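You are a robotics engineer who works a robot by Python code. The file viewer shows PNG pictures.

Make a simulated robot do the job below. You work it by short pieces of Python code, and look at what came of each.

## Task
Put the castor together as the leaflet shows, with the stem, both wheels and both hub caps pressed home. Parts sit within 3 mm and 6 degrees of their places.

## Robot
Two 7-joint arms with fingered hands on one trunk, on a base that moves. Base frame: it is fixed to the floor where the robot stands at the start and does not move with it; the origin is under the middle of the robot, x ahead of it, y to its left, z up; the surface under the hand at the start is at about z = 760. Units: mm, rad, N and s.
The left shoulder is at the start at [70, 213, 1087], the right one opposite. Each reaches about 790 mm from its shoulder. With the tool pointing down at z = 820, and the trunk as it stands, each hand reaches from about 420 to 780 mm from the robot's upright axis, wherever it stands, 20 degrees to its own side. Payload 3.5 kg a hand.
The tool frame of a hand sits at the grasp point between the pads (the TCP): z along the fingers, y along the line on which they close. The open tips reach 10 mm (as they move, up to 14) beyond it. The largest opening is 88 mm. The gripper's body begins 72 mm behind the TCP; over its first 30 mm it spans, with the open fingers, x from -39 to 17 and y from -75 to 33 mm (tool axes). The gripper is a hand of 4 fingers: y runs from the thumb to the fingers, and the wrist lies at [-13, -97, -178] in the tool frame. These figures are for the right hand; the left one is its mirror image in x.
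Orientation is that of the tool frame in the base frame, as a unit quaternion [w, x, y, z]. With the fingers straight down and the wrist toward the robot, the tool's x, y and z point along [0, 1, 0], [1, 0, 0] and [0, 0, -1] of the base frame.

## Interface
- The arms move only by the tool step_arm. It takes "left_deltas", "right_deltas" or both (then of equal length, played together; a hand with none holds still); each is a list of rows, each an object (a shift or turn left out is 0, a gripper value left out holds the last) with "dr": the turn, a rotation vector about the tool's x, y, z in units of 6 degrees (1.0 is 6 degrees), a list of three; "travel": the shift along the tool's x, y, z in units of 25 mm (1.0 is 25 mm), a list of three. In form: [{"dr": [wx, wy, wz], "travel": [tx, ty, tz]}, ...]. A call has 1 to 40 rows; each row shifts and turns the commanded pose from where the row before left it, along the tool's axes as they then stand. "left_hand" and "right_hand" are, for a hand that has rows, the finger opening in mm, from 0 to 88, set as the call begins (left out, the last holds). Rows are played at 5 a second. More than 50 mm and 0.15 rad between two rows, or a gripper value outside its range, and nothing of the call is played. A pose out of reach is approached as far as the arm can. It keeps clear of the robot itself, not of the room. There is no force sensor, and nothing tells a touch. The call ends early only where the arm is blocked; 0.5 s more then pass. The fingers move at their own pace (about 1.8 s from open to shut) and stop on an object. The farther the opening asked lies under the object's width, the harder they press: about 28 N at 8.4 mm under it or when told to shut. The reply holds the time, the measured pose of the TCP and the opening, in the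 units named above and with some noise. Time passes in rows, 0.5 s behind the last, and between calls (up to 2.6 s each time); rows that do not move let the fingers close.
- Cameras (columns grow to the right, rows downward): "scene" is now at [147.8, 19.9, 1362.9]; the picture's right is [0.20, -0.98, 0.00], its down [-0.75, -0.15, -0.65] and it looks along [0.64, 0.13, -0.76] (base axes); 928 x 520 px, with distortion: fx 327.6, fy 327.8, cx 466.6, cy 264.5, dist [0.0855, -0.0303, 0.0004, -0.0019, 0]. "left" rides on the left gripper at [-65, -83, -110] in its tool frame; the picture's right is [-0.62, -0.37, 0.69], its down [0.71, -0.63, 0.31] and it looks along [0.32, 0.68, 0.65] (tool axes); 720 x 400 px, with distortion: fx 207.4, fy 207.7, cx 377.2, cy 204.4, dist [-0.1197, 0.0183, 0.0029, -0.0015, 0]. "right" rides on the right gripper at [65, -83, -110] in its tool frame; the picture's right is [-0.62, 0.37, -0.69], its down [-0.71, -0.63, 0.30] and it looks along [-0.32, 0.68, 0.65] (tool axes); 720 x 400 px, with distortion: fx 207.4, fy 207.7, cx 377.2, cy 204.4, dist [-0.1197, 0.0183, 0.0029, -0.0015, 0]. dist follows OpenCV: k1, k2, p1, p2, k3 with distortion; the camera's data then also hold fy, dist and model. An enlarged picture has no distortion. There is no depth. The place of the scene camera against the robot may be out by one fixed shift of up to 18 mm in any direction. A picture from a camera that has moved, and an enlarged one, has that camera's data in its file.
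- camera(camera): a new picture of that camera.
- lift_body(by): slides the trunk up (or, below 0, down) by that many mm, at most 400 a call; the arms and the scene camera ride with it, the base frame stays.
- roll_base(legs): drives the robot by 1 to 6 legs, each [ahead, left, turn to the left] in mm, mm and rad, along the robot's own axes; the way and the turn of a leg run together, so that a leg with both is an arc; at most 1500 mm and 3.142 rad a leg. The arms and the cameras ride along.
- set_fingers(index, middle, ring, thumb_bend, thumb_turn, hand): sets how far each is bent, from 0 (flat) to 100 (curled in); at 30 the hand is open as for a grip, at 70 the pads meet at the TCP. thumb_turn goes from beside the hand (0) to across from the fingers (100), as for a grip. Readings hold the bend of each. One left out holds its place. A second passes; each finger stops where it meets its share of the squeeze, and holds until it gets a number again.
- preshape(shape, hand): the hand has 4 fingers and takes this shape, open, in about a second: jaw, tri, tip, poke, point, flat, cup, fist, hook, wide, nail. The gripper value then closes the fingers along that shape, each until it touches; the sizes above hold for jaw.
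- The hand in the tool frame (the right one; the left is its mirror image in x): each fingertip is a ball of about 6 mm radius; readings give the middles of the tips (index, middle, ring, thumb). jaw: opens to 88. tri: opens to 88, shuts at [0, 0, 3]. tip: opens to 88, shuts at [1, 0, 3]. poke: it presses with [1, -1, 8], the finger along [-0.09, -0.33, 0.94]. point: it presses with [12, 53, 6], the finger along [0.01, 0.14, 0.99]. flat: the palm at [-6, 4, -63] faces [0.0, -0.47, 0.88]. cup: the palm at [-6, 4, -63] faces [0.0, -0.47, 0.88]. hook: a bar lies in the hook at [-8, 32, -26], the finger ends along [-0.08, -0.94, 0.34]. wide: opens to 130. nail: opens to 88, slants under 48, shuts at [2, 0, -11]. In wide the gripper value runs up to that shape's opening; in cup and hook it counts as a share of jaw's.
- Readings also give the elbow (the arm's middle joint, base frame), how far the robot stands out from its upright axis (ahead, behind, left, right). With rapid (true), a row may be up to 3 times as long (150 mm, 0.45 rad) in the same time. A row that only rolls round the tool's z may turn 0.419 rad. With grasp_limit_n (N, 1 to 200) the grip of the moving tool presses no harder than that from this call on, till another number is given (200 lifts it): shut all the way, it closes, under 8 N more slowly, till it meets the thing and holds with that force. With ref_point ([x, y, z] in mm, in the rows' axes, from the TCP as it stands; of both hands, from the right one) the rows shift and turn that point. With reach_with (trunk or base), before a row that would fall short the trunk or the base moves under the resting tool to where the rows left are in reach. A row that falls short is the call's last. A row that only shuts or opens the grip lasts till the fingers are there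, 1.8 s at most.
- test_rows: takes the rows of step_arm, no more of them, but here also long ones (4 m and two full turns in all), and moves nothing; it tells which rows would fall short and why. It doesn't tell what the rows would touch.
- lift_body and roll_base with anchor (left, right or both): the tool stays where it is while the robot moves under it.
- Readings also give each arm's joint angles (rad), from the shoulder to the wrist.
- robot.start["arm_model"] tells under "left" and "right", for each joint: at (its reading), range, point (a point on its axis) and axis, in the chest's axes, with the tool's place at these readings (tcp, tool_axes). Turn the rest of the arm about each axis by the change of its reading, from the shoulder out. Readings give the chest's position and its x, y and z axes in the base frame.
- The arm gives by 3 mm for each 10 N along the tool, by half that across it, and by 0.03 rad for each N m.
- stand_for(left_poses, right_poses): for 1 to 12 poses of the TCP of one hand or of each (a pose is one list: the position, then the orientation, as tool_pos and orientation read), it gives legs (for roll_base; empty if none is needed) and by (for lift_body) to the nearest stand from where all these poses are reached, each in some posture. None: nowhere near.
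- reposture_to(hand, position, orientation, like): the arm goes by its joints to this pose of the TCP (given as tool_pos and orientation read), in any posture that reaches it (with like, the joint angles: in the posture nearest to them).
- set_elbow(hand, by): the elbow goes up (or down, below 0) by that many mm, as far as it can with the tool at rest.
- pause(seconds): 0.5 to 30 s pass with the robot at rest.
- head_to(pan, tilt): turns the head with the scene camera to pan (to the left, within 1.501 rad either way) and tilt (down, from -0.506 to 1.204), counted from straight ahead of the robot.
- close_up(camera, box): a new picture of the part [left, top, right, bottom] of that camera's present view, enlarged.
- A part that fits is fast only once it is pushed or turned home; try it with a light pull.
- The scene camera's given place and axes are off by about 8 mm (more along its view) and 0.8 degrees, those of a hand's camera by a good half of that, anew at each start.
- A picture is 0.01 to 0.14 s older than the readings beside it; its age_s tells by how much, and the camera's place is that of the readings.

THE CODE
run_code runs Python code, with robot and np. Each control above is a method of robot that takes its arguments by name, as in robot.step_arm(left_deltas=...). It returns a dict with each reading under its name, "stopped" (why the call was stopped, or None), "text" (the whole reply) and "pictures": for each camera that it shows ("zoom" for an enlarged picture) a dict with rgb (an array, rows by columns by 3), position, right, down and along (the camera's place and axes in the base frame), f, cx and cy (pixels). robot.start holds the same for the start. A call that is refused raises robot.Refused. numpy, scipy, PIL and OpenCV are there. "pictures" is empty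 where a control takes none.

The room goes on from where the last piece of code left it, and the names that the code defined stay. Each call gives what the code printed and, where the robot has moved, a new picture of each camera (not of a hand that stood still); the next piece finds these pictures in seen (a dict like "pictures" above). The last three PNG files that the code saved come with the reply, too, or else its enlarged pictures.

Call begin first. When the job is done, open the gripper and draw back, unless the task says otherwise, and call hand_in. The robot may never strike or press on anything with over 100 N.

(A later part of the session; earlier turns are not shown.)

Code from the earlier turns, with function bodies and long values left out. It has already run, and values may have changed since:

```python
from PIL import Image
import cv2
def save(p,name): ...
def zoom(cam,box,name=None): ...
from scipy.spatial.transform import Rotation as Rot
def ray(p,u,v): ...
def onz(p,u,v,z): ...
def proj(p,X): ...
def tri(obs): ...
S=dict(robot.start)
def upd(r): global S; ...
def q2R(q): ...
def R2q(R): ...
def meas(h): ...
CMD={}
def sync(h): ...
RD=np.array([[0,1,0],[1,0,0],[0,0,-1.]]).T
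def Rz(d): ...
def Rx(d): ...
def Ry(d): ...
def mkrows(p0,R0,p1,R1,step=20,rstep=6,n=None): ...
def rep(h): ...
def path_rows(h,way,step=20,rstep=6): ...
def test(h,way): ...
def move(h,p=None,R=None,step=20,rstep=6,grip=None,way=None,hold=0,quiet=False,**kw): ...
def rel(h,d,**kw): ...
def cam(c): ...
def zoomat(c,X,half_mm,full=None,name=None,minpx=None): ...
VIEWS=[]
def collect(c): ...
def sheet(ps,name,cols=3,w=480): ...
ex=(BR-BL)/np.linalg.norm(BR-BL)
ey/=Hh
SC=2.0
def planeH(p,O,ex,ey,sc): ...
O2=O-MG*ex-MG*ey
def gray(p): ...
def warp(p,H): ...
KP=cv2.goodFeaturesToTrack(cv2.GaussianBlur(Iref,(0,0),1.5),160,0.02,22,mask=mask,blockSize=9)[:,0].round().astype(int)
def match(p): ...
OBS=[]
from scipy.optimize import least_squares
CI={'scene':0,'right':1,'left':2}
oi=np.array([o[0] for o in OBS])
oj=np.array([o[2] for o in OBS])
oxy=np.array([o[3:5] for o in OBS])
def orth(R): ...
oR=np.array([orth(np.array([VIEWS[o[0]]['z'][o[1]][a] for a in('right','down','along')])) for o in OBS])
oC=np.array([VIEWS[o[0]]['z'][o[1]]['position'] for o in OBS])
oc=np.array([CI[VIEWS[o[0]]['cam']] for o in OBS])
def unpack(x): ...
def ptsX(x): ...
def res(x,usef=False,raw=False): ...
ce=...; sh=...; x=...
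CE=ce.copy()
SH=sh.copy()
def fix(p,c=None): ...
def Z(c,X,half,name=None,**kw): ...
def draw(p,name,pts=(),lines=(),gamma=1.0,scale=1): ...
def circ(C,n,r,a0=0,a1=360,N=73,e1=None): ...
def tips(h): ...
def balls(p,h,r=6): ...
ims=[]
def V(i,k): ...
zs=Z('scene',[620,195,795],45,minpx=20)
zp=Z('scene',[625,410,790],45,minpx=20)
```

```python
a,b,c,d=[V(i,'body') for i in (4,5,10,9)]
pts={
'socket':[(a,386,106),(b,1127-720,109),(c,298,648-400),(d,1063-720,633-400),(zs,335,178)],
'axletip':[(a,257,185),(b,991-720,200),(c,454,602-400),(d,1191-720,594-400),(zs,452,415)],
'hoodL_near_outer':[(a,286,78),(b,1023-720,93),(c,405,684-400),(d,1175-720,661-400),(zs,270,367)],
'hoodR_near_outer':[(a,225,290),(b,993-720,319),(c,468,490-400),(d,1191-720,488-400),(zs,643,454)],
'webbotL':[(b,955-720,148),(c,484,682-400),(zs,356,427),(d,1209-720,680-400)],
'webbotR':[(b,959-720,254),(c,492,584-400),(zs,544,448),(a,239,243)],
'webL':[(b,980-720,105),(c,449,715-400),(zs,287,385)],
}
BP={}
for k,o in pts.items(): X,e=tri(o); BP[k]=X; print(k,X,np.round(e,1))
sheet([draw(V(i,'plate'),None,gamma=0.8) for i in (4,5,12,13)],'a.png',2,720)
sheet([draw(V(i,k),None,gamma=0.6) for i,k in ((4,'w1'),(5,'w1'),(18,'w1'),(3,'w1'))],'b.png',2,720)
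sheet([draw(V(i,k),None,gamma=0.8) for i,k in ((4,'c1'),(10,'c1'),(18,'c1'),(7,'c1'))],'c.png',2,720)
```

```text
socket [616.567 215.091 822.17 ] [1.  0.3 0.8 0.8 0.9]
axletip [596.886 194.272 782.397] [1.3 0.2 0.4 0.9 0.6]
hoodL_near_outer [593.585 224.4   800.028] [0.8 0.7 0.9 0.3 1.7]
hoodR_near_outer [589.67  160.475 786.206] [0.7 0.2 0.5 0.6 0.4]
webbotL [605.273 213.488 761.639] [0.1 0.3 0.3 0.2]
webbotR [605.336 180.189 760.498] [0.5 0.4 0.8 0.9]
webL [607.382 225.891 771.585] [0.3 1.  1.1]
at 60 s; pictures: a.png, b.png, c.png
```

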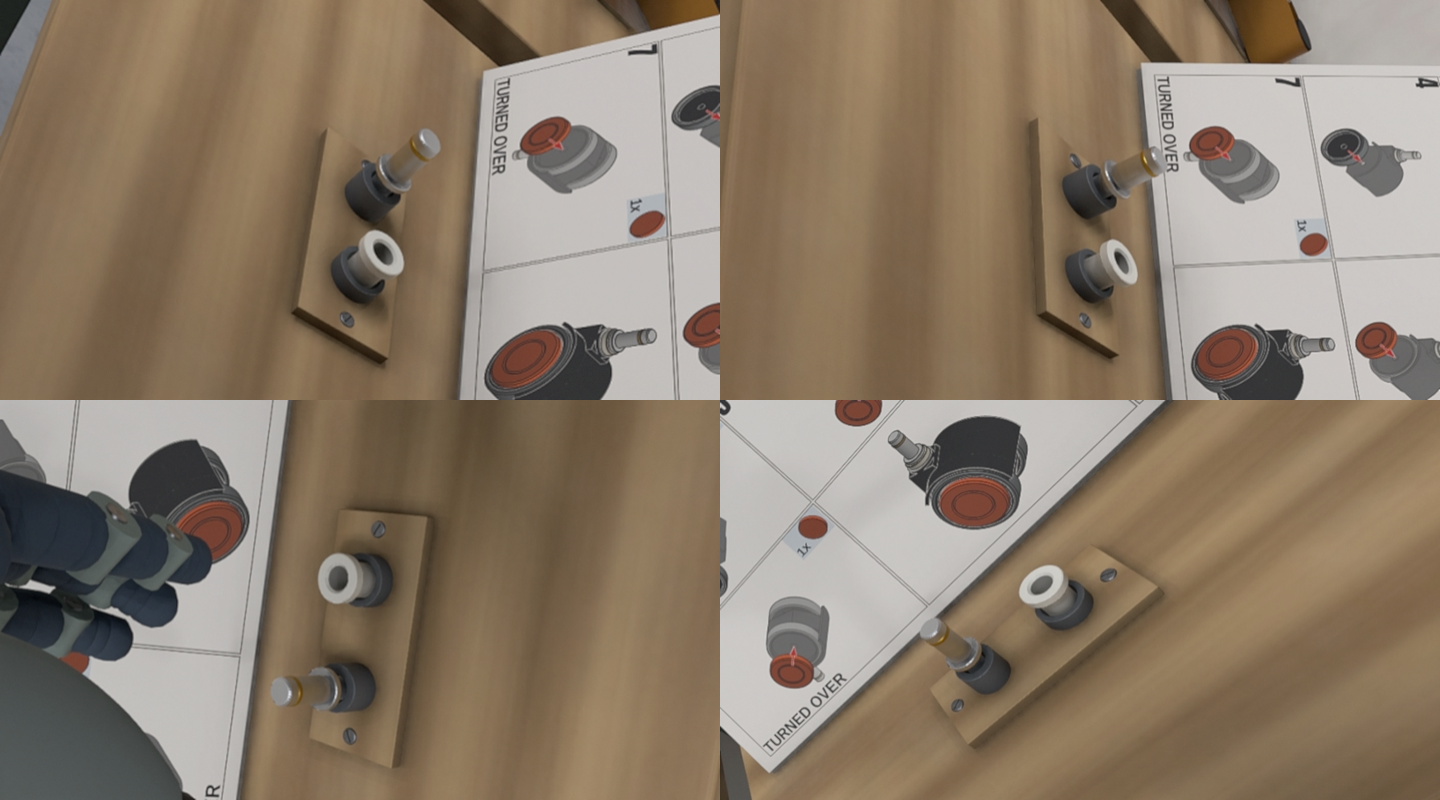

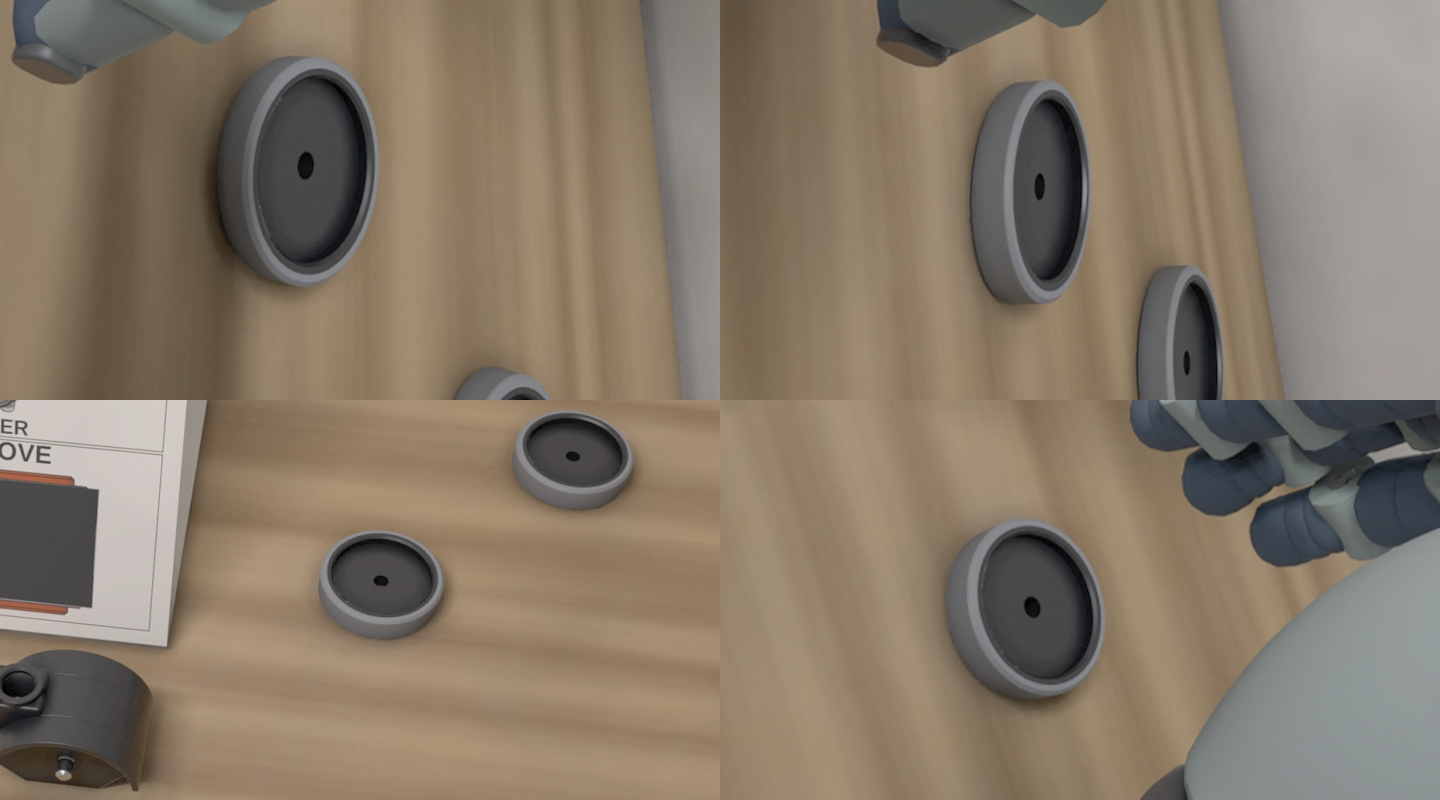

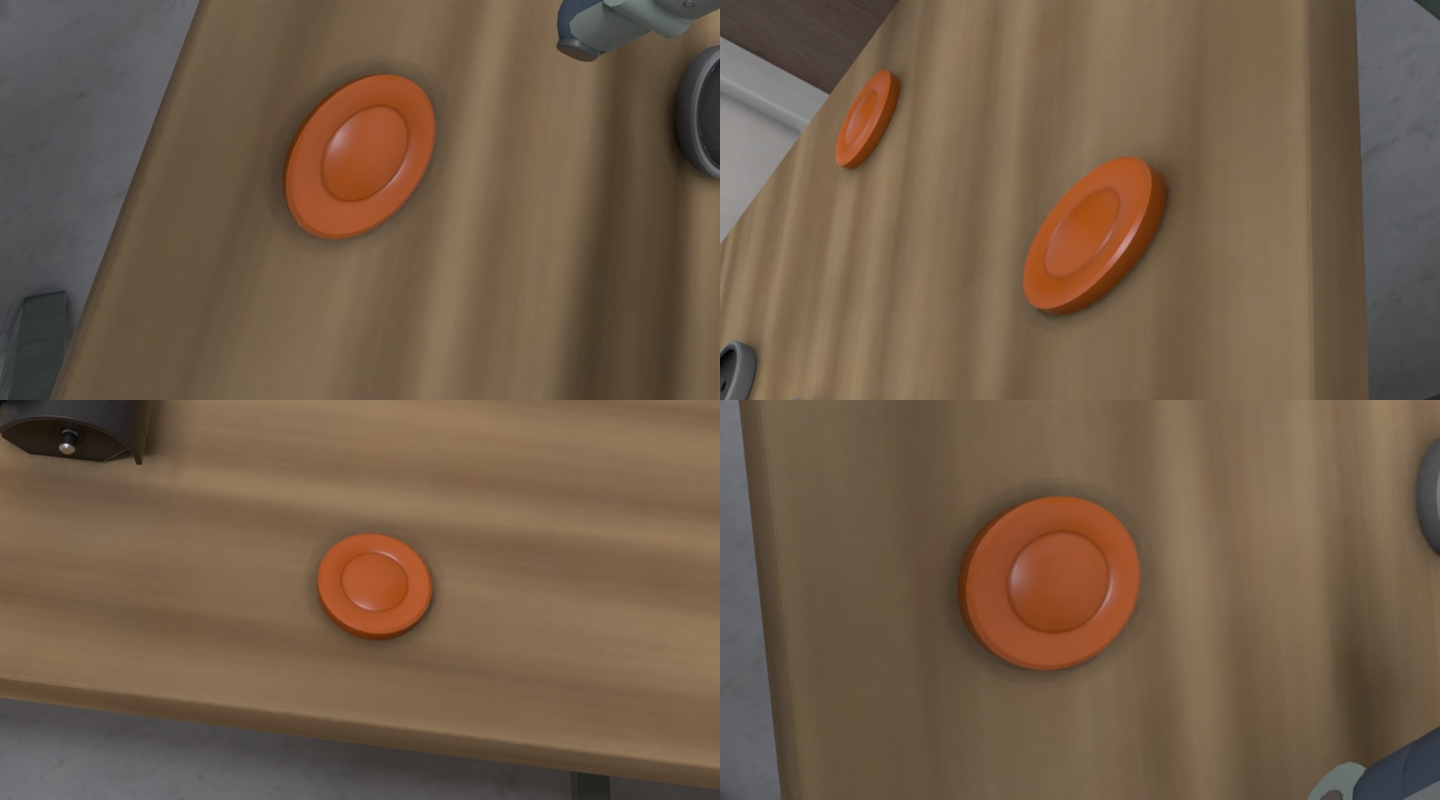

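```python
a,b,c,d=[V(i,'plate') for i in (4,5,12,13)]
pts={'stemtop':[(a,430,140),(b,1156-720,161),(c,283,691-400),(d,931-720,628-400),(zp,293,124)],
'bushtop':[(a,384,254),(b,1122-720,261),(c,338,578-400),(d,1042-720,582-400),(zp,584,236)],
'screwR':[(a,347,319),(b,1085-720,320),(c,378,529-400),(d,1109-720,575-400),(zp,731,321)],
'screwL':[(b,1076-720,160),(c,349,736-400),(d,958-720,705-400),(zp,261,268)]}
for k,o in pts.items(): X,e=tri(o); BP[k]=X; print(k,X,np.round(e,1))
s=928/720
X,e=tri([(V(4,'w1'),305.5,165.5),(V(5,'w1'),1039.5-720,186),(V(18,'w1'),381*s,180.5*518/400),(V(3,'w1'),1032-720,207)]);BP['w1']=X;print('w1 hole',X,e)
X,e=tri([(V(5,'w1'),1187-720,363),(V(18,'w1'),573*s,56*518/400)]);BP['w2']=X;print('w2 hole',X,e)
X,e=tri([(V(4,'c1'),364,154),(V(10,'c1'),1082-720,233),(V(18,'c1'),374.5*s,182*518/400),(V(7,'c1'),1058-720,181)]);BP['c1']=X;print('c1',X,e)
def rad(p,uvs,C):
    return [round(float(np.linalg.norm(onz(p,u,v,C[2])-C)),2) for u,v in uvs]
print('socket outer',rad(zs,[(270,178),(400,178)],BP['socket']),'inner',rad(zs,[(288,178),(383,178)],BP['socket']))
print('bush outer',rad(zp,[(526,238),(642,233)],BP['bushtop']),'chamfer',rad(zp,[(548,238),(621,236)],BP['bushtop']),'inner',rad(zp,[(555,238),(613,238)],BP['bushtop']))
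zw=Z('scene',BP['w1'],32,minpx=10); draw(zw,'a.png',lines=[circ(BP['w1'],[0,0,1],3.3),circ(BP['w1']+[0,0,5],[0,0,1],25),circ(BP['w1']+[0,0,4],[0,0,1],29),circ([*BP['w1'][:2],762],[0,0,1],29)],gamma=0.6)
zc=Z('scene',BP['c1'],32,minpx=10); draw(zc,'b.png',lines=[circ(BP['c1'],[0,0,1],13.5),circ(BP['c1']-[0,0,1],[0,0,1],24),circ([*BP['c1'][:2],762],[0,0,1],24)],gamma=0.8)
```

```text
stemtop [635.366 435.637 810.292] [1.4 0.2 1.4 0.6 0.4]
bushtop [632.89  390.936 787.962] [1.5 1.2 1.5 0.8 0.3]
screwR [632.183 370.215 766.256] [1.2 0.8 1.1 0.8 0.5]
screwL [634.412 456.126 767.129] [0.8 1.  1.  1. ]
w1 hole [730.754  53.967 771.038] [1.3279913063632034, 0.9580051484908031, 0.4350721249985469, 0.8875428969034336]
w2 hole [823.751 -45.392 771.32 ] [1.2285861276521914, 1.228586127652066]
c1 [550.723  57.949 768.946] [0.8982675687044467, 0.056828863817378436, 0.3800805336767006, 1.1794608627897778]
socket outer [10.23, 11.46] inner [7.25, 8.64]
bush outer [9.99, 9.81] chamfer [6.21, 6.27] inner [5.01, 4.96]
at 60 s; pictures: a.png, b.png
```

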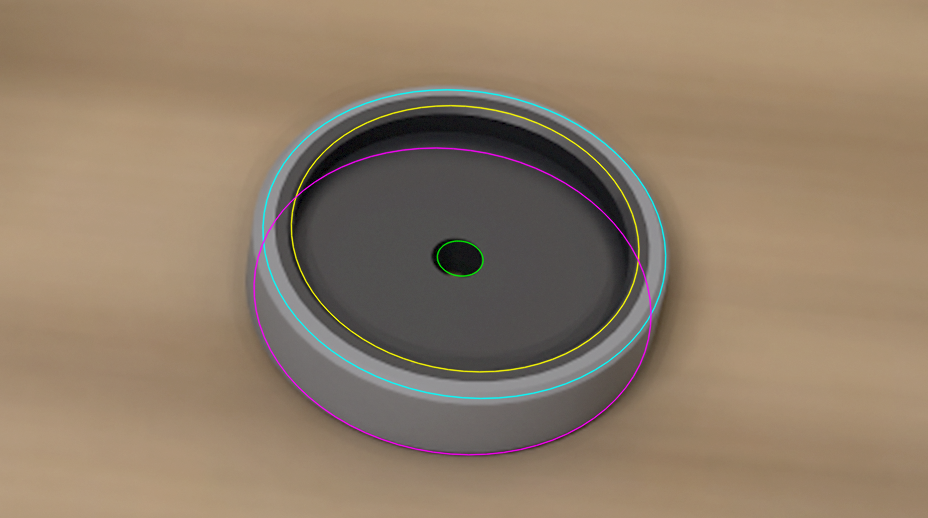

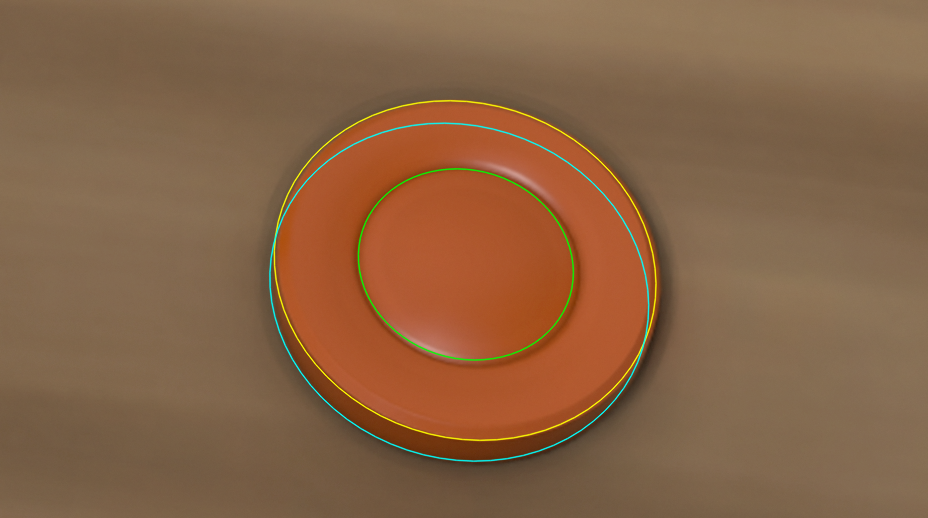

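```python
def goto(h,p=None,R=None,step=20,rstep=6,grip=None,tol=0.35,it=3,quiet=False,**kw):
    p=CMD[h][0] if p is None else np.array(p,float); R=CMD[h][1] if R is None else R
    for i in range(it):
        sync(h); r=move(h,p,R,step=step,rstep=rstep,grip=grip,quiet=True,hold=1,**kw)
        if r.get('stopped'): break
        pm,Rm=meas(h)
        if np.linalg.norm(pm-p)<tol and Rot.from_matrix(Rm@R.T).magnitude()<0.006: break
    if not quiet: print('it',i+1,end=' ');rep(h)
    return r
def grip(h,w,n=1,**kw):
    r=upd(robot.step_arm(**{h+'_deltas':[{'travel':[0,0,0]}]*n,h+'_hand':w},**kw)); print(h,'w',S[h+'_gripper_width'],S[h+'_fingertips'],S[h+'_bend']); return r
goto('left',[560,380,900],Rz(-45)@RD)
for i in range(2):
    upd(robot.step_arm(left_deltas=[{'travel':[0,0,0]}])); rep('left')
ims=[]
for shp in('tip','nail','tri'):
    upd(robot.preshape(shape=shp,hand='left')); print(shp)
    for w in(75,60,48,35,20,11): 
        grip('left',w,3)
        if w==20:
            p=Z('scene',meas('left')[0]+[0,0,20],55); ims.append(draw(p,None,lines=balls(p,'left'),gamma=0.7))
            p=Z('left',meas('left')[0]+[0,0,10],45); ims.append(draw(p,None,lines=balls(p,'left'),gamma=0.7))
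sheet(ims,'a.png',2,720)
```

```text
it 3 left pos [561.9 379.4 900. ] err [ 1.9 -0.6  0. ] roterr(base,deg) [-0.34  0.23 -0.08] w 87.5
left pos [561.8 379.2 899.9] err [ 1.8 -0.8 -0.1] roterr(base,deg) [-0.34  0.23 -0.08] w 87.5
left pos [561.8 379.2 899.9] err [ 1.8 -0.8 -0.1] roterr(base,deg) [-0.34  0.23 -0.08] w 87.5
tip
left w 79.1 [[-0.8, 43.2, 4.3], [6.2, -2.2, -39.6], [21.0, -6.3, -47.1], [0.1, -44.0, 3.5]] [34.0, 93.0, 95.0, 34.0, 98.0]
left w 60.9 [[0.0, 36.0, 3.5], [6.2, -2.2, -39.6], [21.2, -5.8, -46.0], [0.5, -35.6, 2.7]] [43.0, 93.0, 95.0, 42.0, 99.0]
left w 46.5 [[-0.1, 30.6, 3.0], [7.1, -2.5, -39.9], [21.2, -5.8, -46.0], [-0.6, -30.0, 4.0]] [48.0, 93.0, 95.0, 49.0, 100.0]
left w 32.3 [[0.2, 23.2, 2.9], [7.0, -3.2, -39.8], [21.2, -5.8, -46.0], [-0.4, -24.2, 3.3]] [54.0, 93.0, 95.0, 55.0, 100.0]
left w 18.6 [[-0.3, 15.7, 2.5], [7.0, -3.2, -39.8], [21.2, -6.2, -47.4], [-1.0, -16.7, 2.8]] [61.0, 93.0, 95.0, 62.0, 100.0]
left w 9.1 [[-0.6, 10.9, 2.3], [7.0, -3.2, -39.8], [21.2, -6.2, -47.4], [0.7, -11.3, 1.6]] [65.0, 93.0, 95.0, 66.0, 100.0]
nail
left w 76.4 [[0.6, 37.0, 5.0], [7.0, -3.2, -39.8], [21.2, -6.2, -47.4], [-0.2, -39.5, 3.3]] [38.0, 93.0, 95.0, 37.0, 99.0]
left w 60.2 [[-0.3, 36.2, -4.1], [7.6, -3.3, -39.0], [20.8, -6.2, -46.2], [-0.1, -37.1, -4.0]] [45.0, 93.0, 95.0, 38.0, 100.0]
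left w 47.6 [[-0.3, 29.4, -10.0], [7.1, -2.9, -40.1], [20.8, -6.2, -46.2], [-0.8, -30.5, -10.2]] [55.0, 93.0, 95.0, 38.0, 100.0]
left w 36.0 [[-0.9, 24.4, -11.9], [7.1, -2.9, -40.1], [21.5, -5.9, -47.2], [-1.1, -25.0, -12.7]] [63.0, 93.0, 95.0, 42.0, 100.0]
left w 19.3 [[-2.0, 15.7, -10.5], [7.1, -2.9, -40.1], [21.5, -5.9, -47.2], [-2.3, -15.7, -11.1]] [71.0, 93.0, 95.0, 50.0, 100.0]
left w 9.8 [[-2.1, 11.2, -11.3], [7.1, -2.9, -40.1], [21.5, -5.9, -47.2], [-1.8, -12.5, -10.5]] [73.0, 93.0, 95.0, 50.0, 100.0]
tri
left w 76.2 [[-7.2, 41.7, 4.3], [7.2, 41.1, 3.5], [21.5, -5.9, -47.2], [-0.6, -38.6, 3.3]] [37.0, 38.0, 96.0, 35.0, 98.0]
left w 60.3 [[-6.9, 35.6, 3.7], [8.1, 35.5, 2.3], [21.1, -6.3, -46.4], [0.8, -37.8, 3.7]] [43.0, 43.0, 95.0, 43.0, 99.0]
left w 48.1 [[-7.3, 29.2, 3.3], [8.3, 30.2, 3.0], [20.6, -6.0, -46.7], [0.1, -31.2, 3.2]] [48.0, 48.0, 95.0, 48.0, 100.0]
left w 35.3 [[-6.5, 23.3, 3.0], [8.3, 22.8, 2.8], [20.6, -6.0, -46.7], [-0.6, -24.2, 2.0]] [54.0, 54.0, 95.0, 53.0, 100.0]
left w 20.8 [[-7.3, 16.1, 2.9], [7.7, 16.5, 2.6], [20.6, -6.0, -46.7], [-0.1, -16.5, 1.5]] [61.0, 61.0, 95.0, 60.0, 100.0]
left w 10.5 [[-8.5, 12.5, 4.2], [7.7, 11.5, 2.5], [20.6, -6.0, -46.7], [-0.1, -11.9, 2.7]] [64.0, 65.0, 95.0, 65.0, 100.0]
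at 93 s; pictures: scene, left, a.png
```

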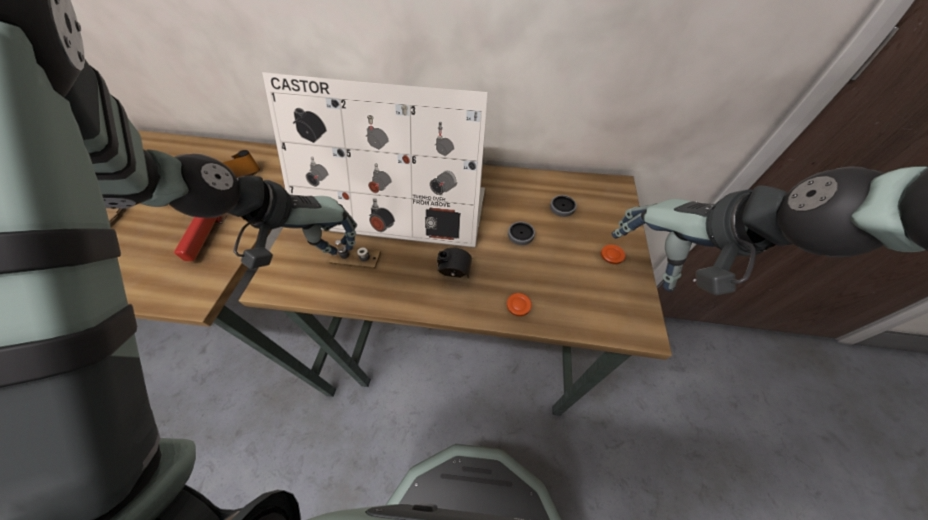

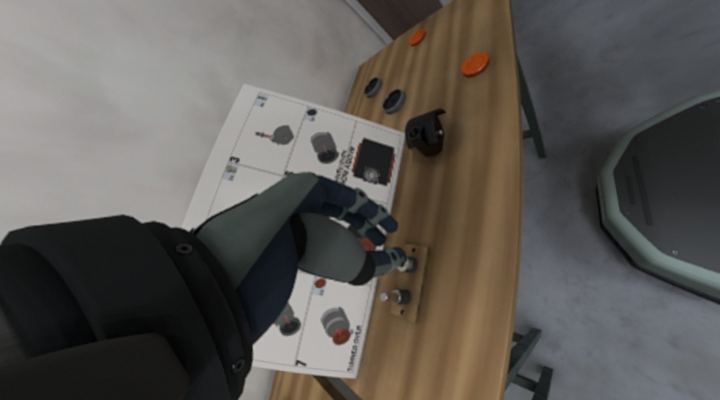

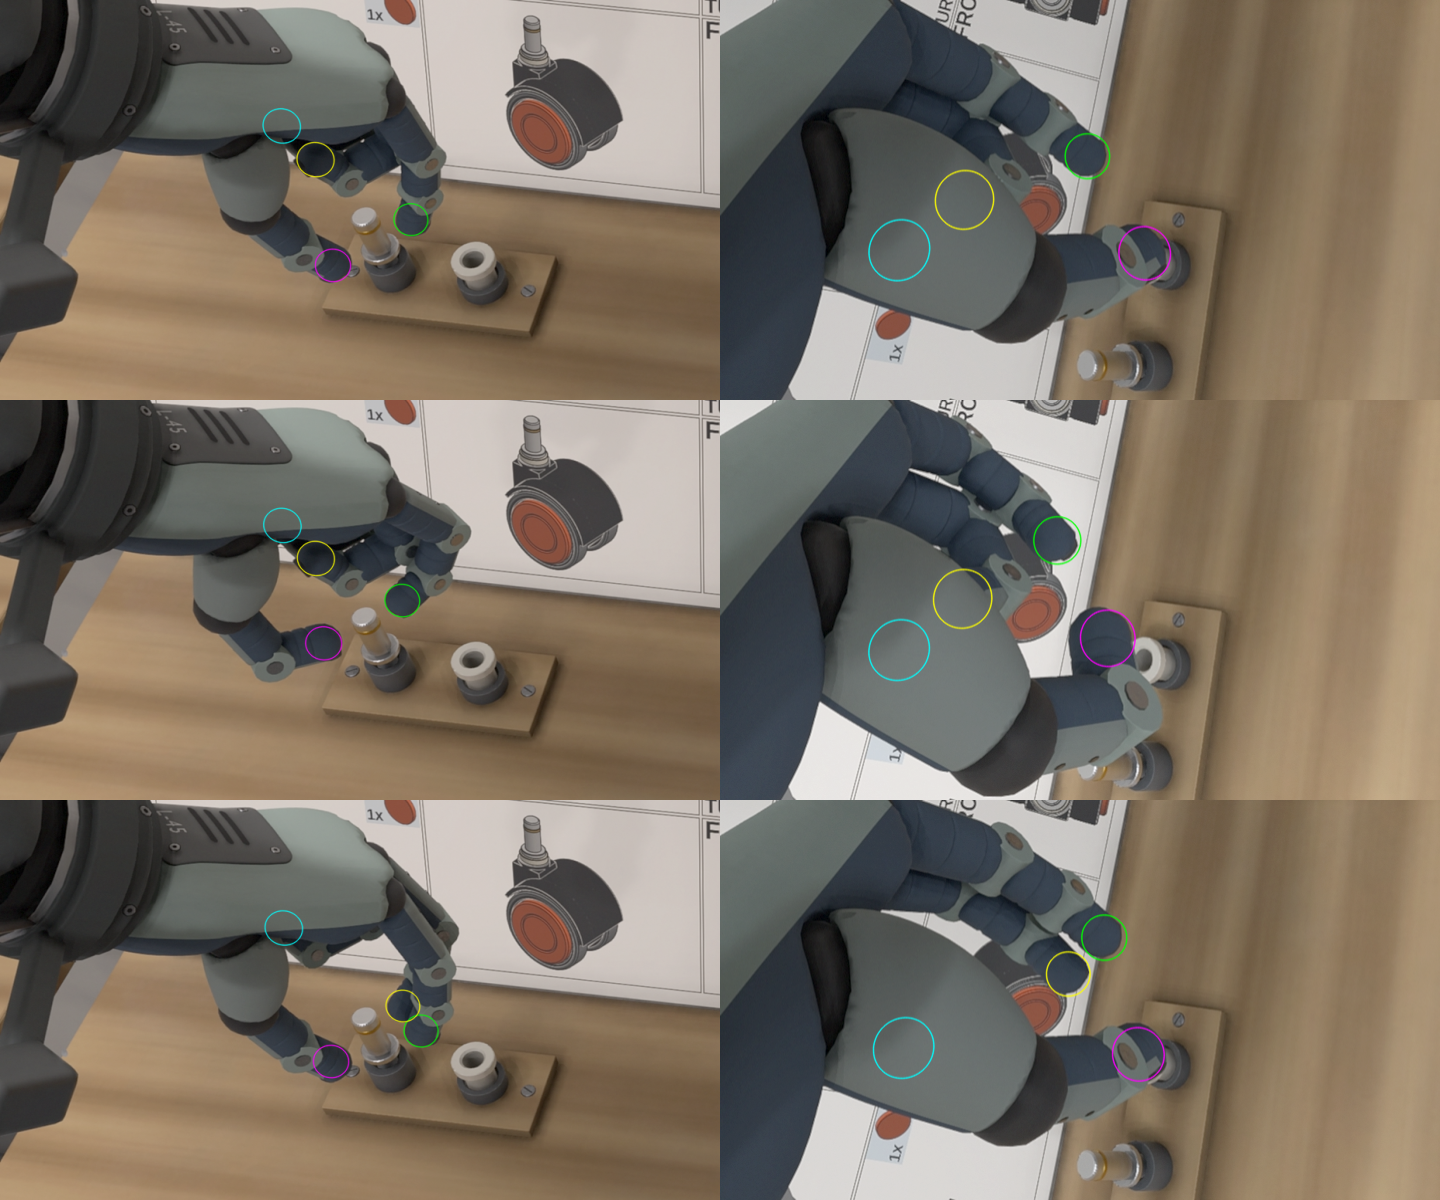

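```python
p0=meas('left')[0].copy(); sync('left')
for d in [[-1,0,0]]*4+[[1,0,0]]*4+[[0,1,0]]*3+[[0,-1,0]]*3+[[0,0,-1]]*3+[[0,0,1]]*3:
    rel('left',d,quiet=True,hold=1); pm,Rm=meas('left')
    print(CMD['left'][0]-p0,pm-p0,np.degrees(Rot.from_matrix(Rm@CMD['left'][1].T).as_rotvec()).round(2),S['chest position'],S['left_joint angles'])
```

```text
[-1.  0.  0.] [-1.6  0.5 -2.5] [ 0.09 -0.21  0.11] [101.9, 111.3, 1087.6] [2.435, 0.052, -0.66, 2.002, -1.016, -0.148, -0.944]
[-2.  0.  0.] [-2.3  1.3 -2.3] [ 0.09 -0.21  0.11] [102.0, 111.3, 1087.6] [2.435, 0.052, -0.661, 2.005, -1.018, -0.148, -0.949]
[-3.  0.  0.] [-3.8  0.6 -1.6] [ 0.09 -0.21  0.11] [101.9, 111.3, 1087.6] [2.436, 0.052, -0.661, 2.011, -1.018, -0.145, -0.951]
[-4.  0.  0.] [-3.8  0.5 -1.7] [0.   0.   0.11] [101.9, 111.3, 1087.6] [2.436, 0.052, -0.661, 2.011, -1.018, -0.145, -0.951]
[-3.  0.  0.] [-3.8  0.5 -1.7] [0.   0.   0.11] [101.9, 111.3, 1087.6] [2.436, 0.052, -0.661, 2.011, -1.018, -0.145, -0.951]
[-2.  0.  0.] [-3.8  0.5 -1.7] [0.   0.   0.11] [101.9, 111.3, 1087.6] [2.436, 0.052, -0.661, 2.011, -1.018, -0.145, -0.951]
[-1.  0.  0.] [-0.8  0.4 -1.8] [0.   0.   0.11] [102.0, 111.3, 1087.6] [2.435, 0.052, -0.658, 2.002, -1.016, -0.148, -0.944]
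[0. 0. 0.] [ 0.3  0.5 -3.1] [0.   0.   0.11] [102.0, 111.3, 1087.6] [2.431, 0.052, -0.654, 1.995, -1.014, -0.148, -0.939]
[0. 1. 0.] [ 0.2  0.6 -3.2] [0.   0.   0.11] [101.9, 111.3, 1087.6] [2.431, 0.052, -0.654, 1.997, -1.014, -0.148, -0.939]
[0. 2. 0.] [-0.6  2.1 -1.3] [0.   0.   0.11] [101.9, 111.3, 1087.6] [2.433, 0.056, -0.658, 1.993, -1.016, -0.152, -0.941]
[0. 3. 0.] [ 0.7  4.1 -2.3] [0.   0.   0.11] [102.0, 111.4, 1087.6] [2.431, 0.061, -0.66, 1.986, -1.016, -0.157, -0.941]
[0. 2. 0.] [-0.9  1.1 -1.1] [0.   0.   0.11] [101.9, 111.3, 1087.6] [2.433, 0.056, -0.658, 1.991, -1.016, -0.154, -0.939]
[0. 1. 0.] [-0.2  1.8 -1.6] [0.   0.   0.11] [102.0, 111.3, 1087.6] [2.433, 0.056, -0.658, 1.997, -1.016, -0.15, -0.942]
[0. 0. 0.] [-0.7 -0.4 -0.9] [0.   0.   0.11] [102.0, 111.3, 1087.6] [2.435, 0.052, -0.656, 1.998, -1.014, -0.15, -0.941]
[ 0.  0. -1.] [-0.8 -0.4 -3.4] [ 0.04 -0.11  0.11] [102.0, 111.3, 1087.6] [2.431, 0.052, -0.654, 1.998, -1.012, -0.145, -0.942]
[ 0.  0. -2.] [-1.6  0.4 -4.3] [ 0.11  0.04 -0.  ] [102.0, 111.3, 1087.6] [2.428, 0.056, -0.654, 1.997, -1.014, -0.145, -0.944]
[ 0.  0. -3.] [-2.1  0.1 -4.5] [ 0.11  0.04 -0.  ] [101.9, 111.3, 1087.6] [2.428, 0.056, -0.654, 2.002, -1.014, -0.143, -0.948]
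[ 0.  0. -2.] [-2.   0.1 -4.5] [ 0.11  0.04 -0.  ] [102.0, 111.3, 1087.6] [2.428, 0.056, -0.654, 2.002, -1.014, -0.143, -0.948]
[ 0.  0. -1.] [-0.6 -0.8 -2.8] [ 0.11  0.04 -0.  ] [101.9, 111.3, 1087.6] [2.431, 0.052, -0.656, 2.002, -1.014, -0.145, -0.946]
[0. 0. 0.] [-1.7 -0.5 -1.5] [ 0.11  0.04 -0.  ] [101.9, 111.3, 1087.6] [2.436, 0.051, -0.656, 2.004, -1.014, -0.148, -0.942]
at 104 s; pictures: scene
```

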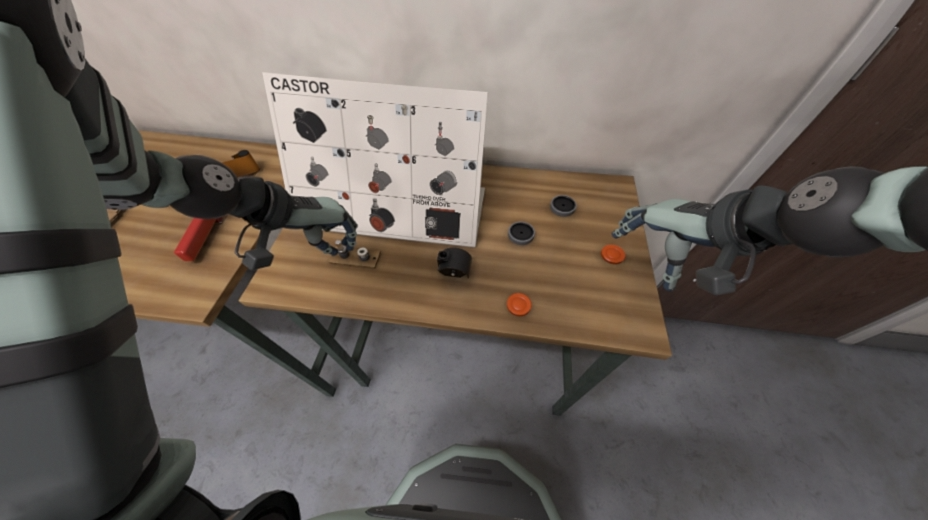

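```python
LX=ptsX(x)
def leafres(p):
    o=match(p)
    if len(o)<5: return None
    j=np.array([a[0] for a in o]);uv=np.array([a[1:] for a in o])
    e=[]
    for X,(u,v) in zip(LX[j],uv):
        c,d=ray(p,u,v); t=(X-c)@d; e.append(X-(c+t*d))
    return np.median(e,0),len(o)
p0=meas('left')[0].copy(); sync('left')
for d in [[0,0,0],[-1,0,0],[-1,0,0],[2,0,0],[0,1,0],[0,1,0],[0,-2,0],[0,0,-1],[0,0,-5],[0,0,-5],[0,0,5],[0,0,6]]:
    rel('left',d,quiet=True,hold=2); pm,Rm=meas('left')
    p=Z('left',[715,230,810],60); q=Z('scene',pm,25)
    print(CMD['left'][0]-p0,pm-p0,leafres(p))
```

```text
[0. 0. 0.] [0.1 0.  0.1] (array([ 0.089, -0.71 ,  0.707]), 23)
[-1.  0.  0.] [0.1 0.  0. ] (array([ 0.083, -0.681,  0.687]), 24)
[-2.  0.  0.] [-1.5  0.7  0.4] (array([-0.221, -1.211,  0.673]), 24)
[0. 0. 0.] [-0.1  0.6 -0.3] (array([-0.198, -0.748,  0.296]), 24)
[0. 1. 0.] [-0.2  0.7  0.8] (array([-0.512, -0.373, -0.523]), 24)
[0. 2. 0.] [0.8 3.8 0.3] (array([0.58 , 0.502, 0.456]), 25)
[0. 0. 0.] [1.2 1.7 0.1] (array([0.22 , 0.246, 0.112]), 24)
[ 0.  0. -1.] [ 0.7  2.  -1.2] (array([0.393, 0.158, 0.486]), 23)
[ 0.  0. -6.] [-0.2  0.4 -6.1] (array([-0.203,  0.118, -0.422]), 24)
[  0.   0. -11.] [  0.6  -0.4 -11.3] (array([-0.808, -1.331, -0.107]), 24)
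[ 0.  0. -6.] [ 1.   1.4 -7. ] (array([ 0.235,  0.506, -0.064]), 24)
[0. 0. 0.] [ 0.4  0.4 -1.8] (array([ 0.124, -0.672,  0.786]), 24)
at 112 s; pictures: scene, 414_zoom.png, 417_zoom.png, 419_zoom.png
```

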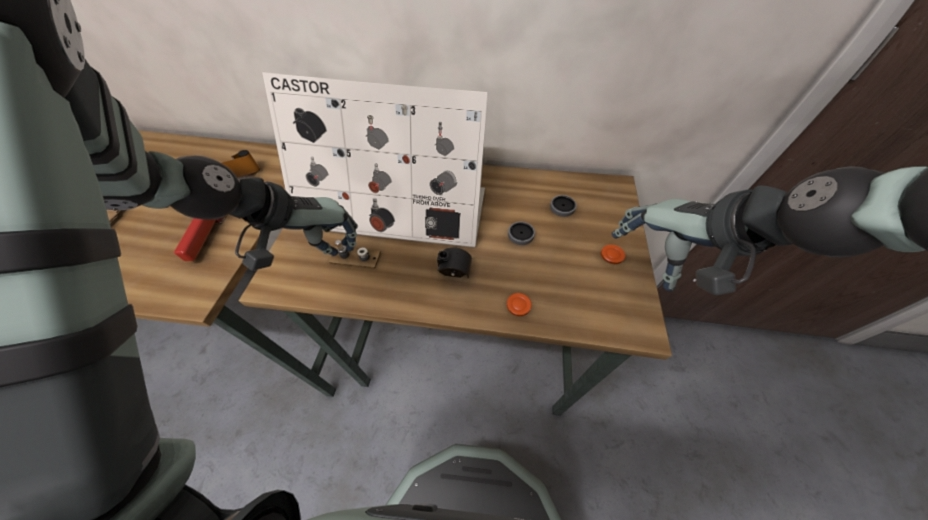

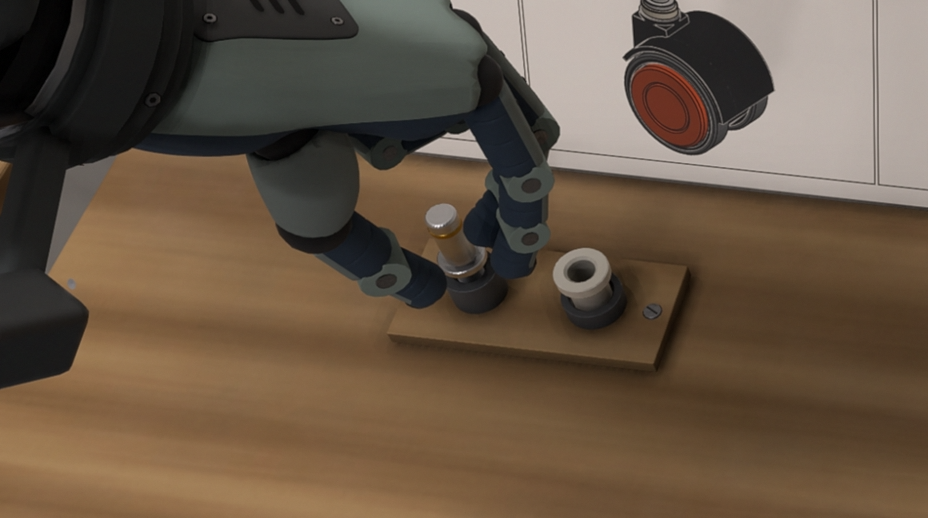

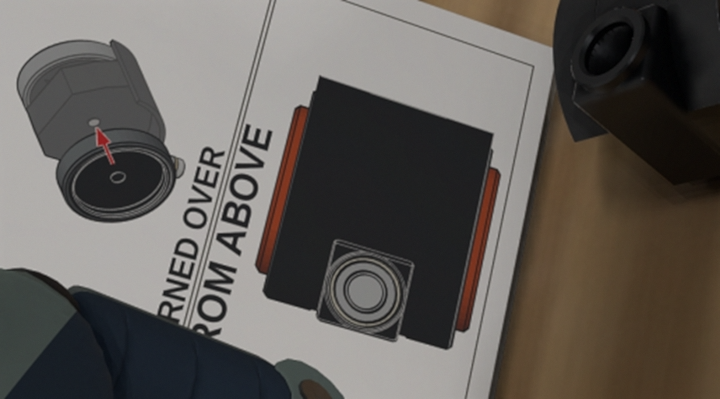

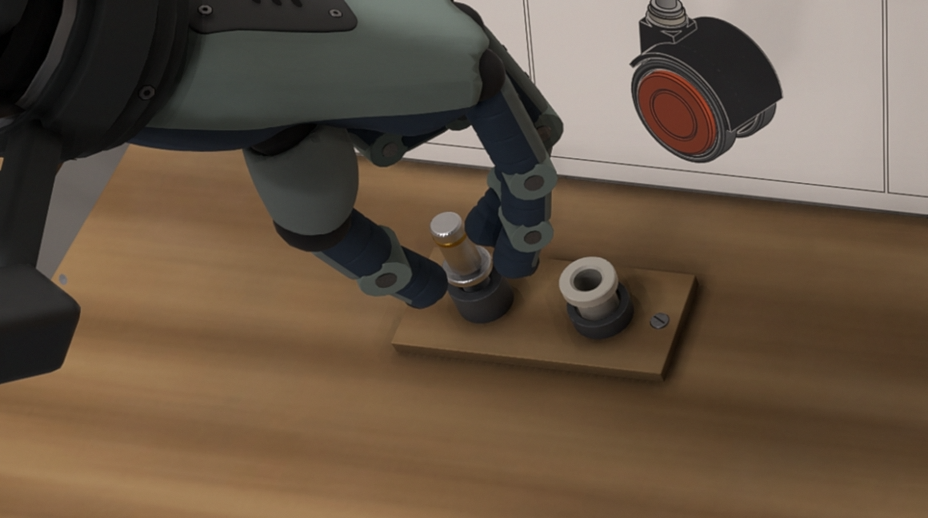

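```python
AM=robot.start['arm_model']
def fk(h,q):
    m=AM[h];R=np.eye(3);t=np.zeros(3);P=[];A=[]
    for i in range(7):
        a=R@np.array(m['axis'][i]);p=R@np.array(m['point'][i])+t;P.append(p);A.append(a)
        Ri=Rot.from_rotvec(a*(q[i]-m['at'][i])).as_matrix();R=Ri@R;t=Ri@(t-p)+p
    C=np.array(S['chest axes']).T;c=np.array(S['chest position'])
    return C@(R@np.array(m['tcp'])+t)+c, C@R@np.array(m['tool_axes']).T, np.array(P)@C.T+c, np.array(A)@C.T
def ik(h,p,R,q0=None,it=60):
    rg=np.array(AM[h]['range']);q=np.array(S[h+'_joint angles'] if q0 is None else q0,float)
    for _ in range(it):
        pt,Rt,P,A=fk(h,q);e=np.r_[(p-pt)/300,Rot.from_matrix(R@orth(Rt).T).as_rotvec()]
        if np.linalg.norm(e)<2e-3: break
        J=np.r_[np.cross(A,pt-P).T/300,A.T]
        mg=np.minimum(q-rg[:,0],rg[:,1]-q);W=np.diag(np.clip(mg/0.3,0.05,1))
        dq=W@J.T@np.linalg.solve(J@W@J.T+1e-3*np.eye(6),e);dq*=min(1,0.4/np.abs(dq).max())
        q=np.clip(q+dq,rg[:,0]+0.01,rg[:,1]-0.01)
    return q,np.linalg.norm(e),np.minimum(q-rg[:,0],rg[:,1]-q).min()
print(fk('left',S['left_joint angles'])[0],meas('left')[0],fk('right',S['right_joint angles'])[0],meas('right')[0])
CAMT={}
for h in('left','right'):
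    upd(robot.pause(seconds=0.5)); c=fix(cam(h),h);p,R=meas(h);CAMT[h]=(R.T@(c['position']-p),np.array([c['right'],c['down'],c['along']])@R,c);print(CAMT[h][:2])
def proxy(h,p,R,w=30):
    s=1 if h=='right' else -1
    B=[((0,w/2+6,3),8),((-14,w/2+6,3),8),((0,-w/2-6,3),8),((0,w/2+18,-25),12),((-20,w/2+16,-30),12),((0,-w/2-16,-25),12),((-3,-35,-55),18),((2,18,-65),18),((-23,18,-65),18),
       ((-11,-15,-90),30),((-11,-50,-115),35),((-13,-75,-150),45),((-13,-97,-178),50),((65,-88,-118),28),((40,-105,-150),22)]
    return np.array([p+R@np.array([s*b[0],b[1],b[2]]) for b,_ in B]),np.array([r for _,r in B])
LN=np.linalg.svd(LX-LX.mean(0))[2][2];LN*=-np.sign(LN[0]);L0=LX.mean(0);print('leaflet',L0,LN)
def envclear(P,r):
    t=P[:,2]-761-r
    dl=(P-L0)@LN-r; dy=150-P[:,1]-r; dz=P[:,2]-1030-r
    return t.min(),np.maximum(np.maximum(dl,dy),dz).min()
def handclear(a,b):
    return (np.linalg.norm(a[0][:,None]-b[0][None],axis=2)-a[1][:,None]-b[1][None]).min()
def viewposes(h,cp,T,other=None,zmin=40,n=3):
    out=[];s=1 if h=='right' else -1;cp=np.array(cp,float);T=np.array(T,float)
    for yaw in range(-30,121,15):
      for tilt in range(0,76,15):
        for roll in range(-45,46,15):
            R=Rz(s*yaw)@Ry(-tilt)@Rx(roll)@RD; p=cp-R@CAMT[h][0]; d=CAMT[h][1]@R.T@(T-cp)
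            if d[2]<=0: continue
            a,b=s*d[0]/d[2],d[1]/d[2]
            if not((-1.2<a<-0.4 and -0.65<b<0.6) or (-1.2<a<0.6 and -0.7<b<-0.4)): continue
            px=proxy(h,p,R);t,l=envclear(*px)
            if t<zmin or l<25: continue
            cl=handclear(px,other) if other is not None else 60
            if cl<20: continue
            out.append((-min(cl,60)/20+(abs(yaw-45)+tilt+abs(roll))/60+0.5*(a*a+b*b),yaw,tilt,roll,p,R,cl))
    out.sort(key=lambda o:o[0]);res_=[]
    for o in out[:40]:
        q,e,mg=ik(h,o[4],o[5])
        if e<5e-3 and mg>0.1: res_.append(o); print(o[1:4],o[4],'clear',round(o[6]),'margin',round(mg,2))
        if len(res_)>=n: break
    return res_
oth=proxy('left',BP['socket']+[0,0,10],Rz(-60)@RD)
vp=viewposes('right',[570,20,900],BP['socket'],oth)
print(test('right',[vp[0][4:6]]))
```

```text
[557.586 376.672 900.149] [560.5 379.1 896.6] [534.81  -91.634 962.558] [538.2 -89.2 959.6]
(array([ -65.561,  -84.373, -117.436]), array([[-0.619, -0.373,  0.692],
       [ 0.716, -0.629,  0.302],
       [ 0.323,  0.682,  0.656]]))
(array([  66.364,  -82.55 , -121.82 ]), array([[-0.624,  0.37 , -0.688],
       [-0.709, -0.64 ,  0.298],
       [-0.33 ,  0.674,  0.661]]))
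leaflet [764.397 363.532 888.112] [-0.861  0.042  0.506]
(45, 30, 15) [691.26   95.193 824.495] clear 88 margin 0.83
(30, 30, 15) [706.589  61.247 824.495] clear 128 margin 0.87
(75, 45, -15) [695.873 120.269 887.313] clear 67 margin 0.73
every row is in reach
right fingertips at the last pose, as now bent (base frame): [[716.0, 128.0, 850.0], [728.0, 121.0, 846.0], [738.0, 111.0, 846.0], [659.0, 64.0, 800.0]]
at 113 s; pictures: scene
```

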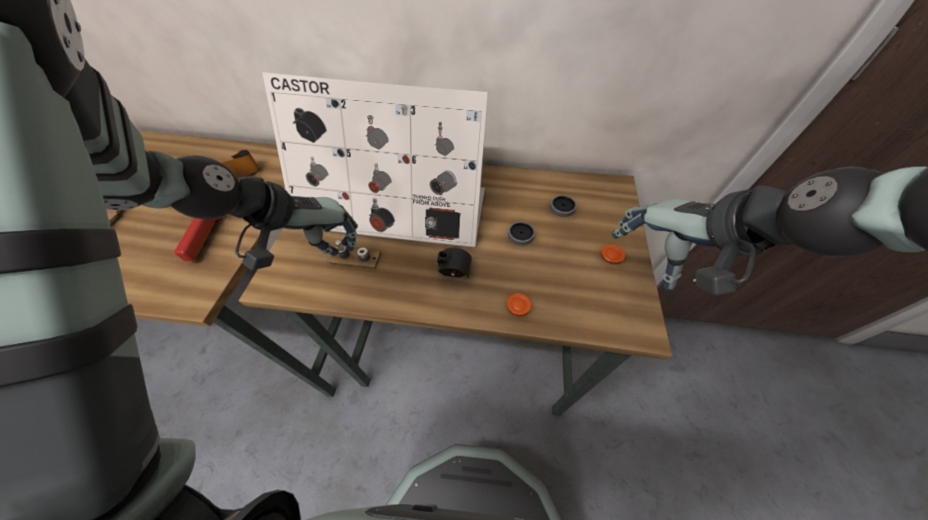

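```python
def go2(h,p=None,R=None,**kw):
    sync(h); r=move(h,p,R,**kw); return r
upd(robot.preshape(shape='tri',hand='right'))
RV=vp[0][5]
go2('right',[640,40,900],RV,grip=30); go2('right',[672,75,835],RV,step=12)
RB=Rz(-35)@RD
go2('left',BP['bushtop']+[0,0,70],RB,grip=36); 
go2('left',BP['bushtop']+[0,0,25],RB,step=10,hold=2)
def look(X,half,cams=('scene','left','right'),lines=None,pts=(),gamma=0.7,name='a.png',bl=(),show=True):
    out={};ims=[]
    for c in cams:
        p=Z(c,X,half,minpx=12)
        if p is None: print('no view',c); continue
        if p['rgb'].shape[1]!=720:
            k=720/p['rgb'].shape[1]; p['hi']=dict(p)
            im=cv2.resize(np.asarray(p['rgb']),None,fx=k,fy=k,interpolation=cv2.INTER_AREA)[:400]
            p.update(rgb=im,f=p['f']*k,cx=(p['cx']+.5)*k-.5,cy=(p['cy']+.5)*k-.5)
        out[c]=p; L=list(lines(p) if callable(lines) else (lines or []))
        for h in bl: L+=balls(p,h)
        ims.append(draw(p,None,pts=pts,lines=L,gamma=gamma))
    if show: sheet(ims,name,2,720)
    return out
B=BP['bushtop']
L=look(B+[0,0,10],30,lines=[circ(B,[0,0,1],10)],bl=['left'])
print(tips('left'))
```

```text
right pos [637.9  37.  900.4] err [-2.1 -3.   0.4] roterr(base,deg) [-0.33 -0.09  0.14] w 29.7
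right pos [674.   74.9 837.5] err [ 2.  -0.1  2.5] roterr(base,deg) [0.17 0.21 0.23] w 29.7
left pos [631.4 391.6 857.7] err [-1.49   0.664 -0.262] roterr(base,deg) [-0.11  0.2   0.18] w 34.4
left pos [635.  391.  812.8] err [ 2.11   0.064 -0.162] roterr(base,deg) [ 0.46 -0.15  0.13] w 34.4
[[649.666 371.309 808.978]
 [659.026 384.038 809.705]
 [641.737 410.953 859.68 ]
 [615.364 404.458 811.059]]
at 121 s; pictures: scene, right, left, a.png
```

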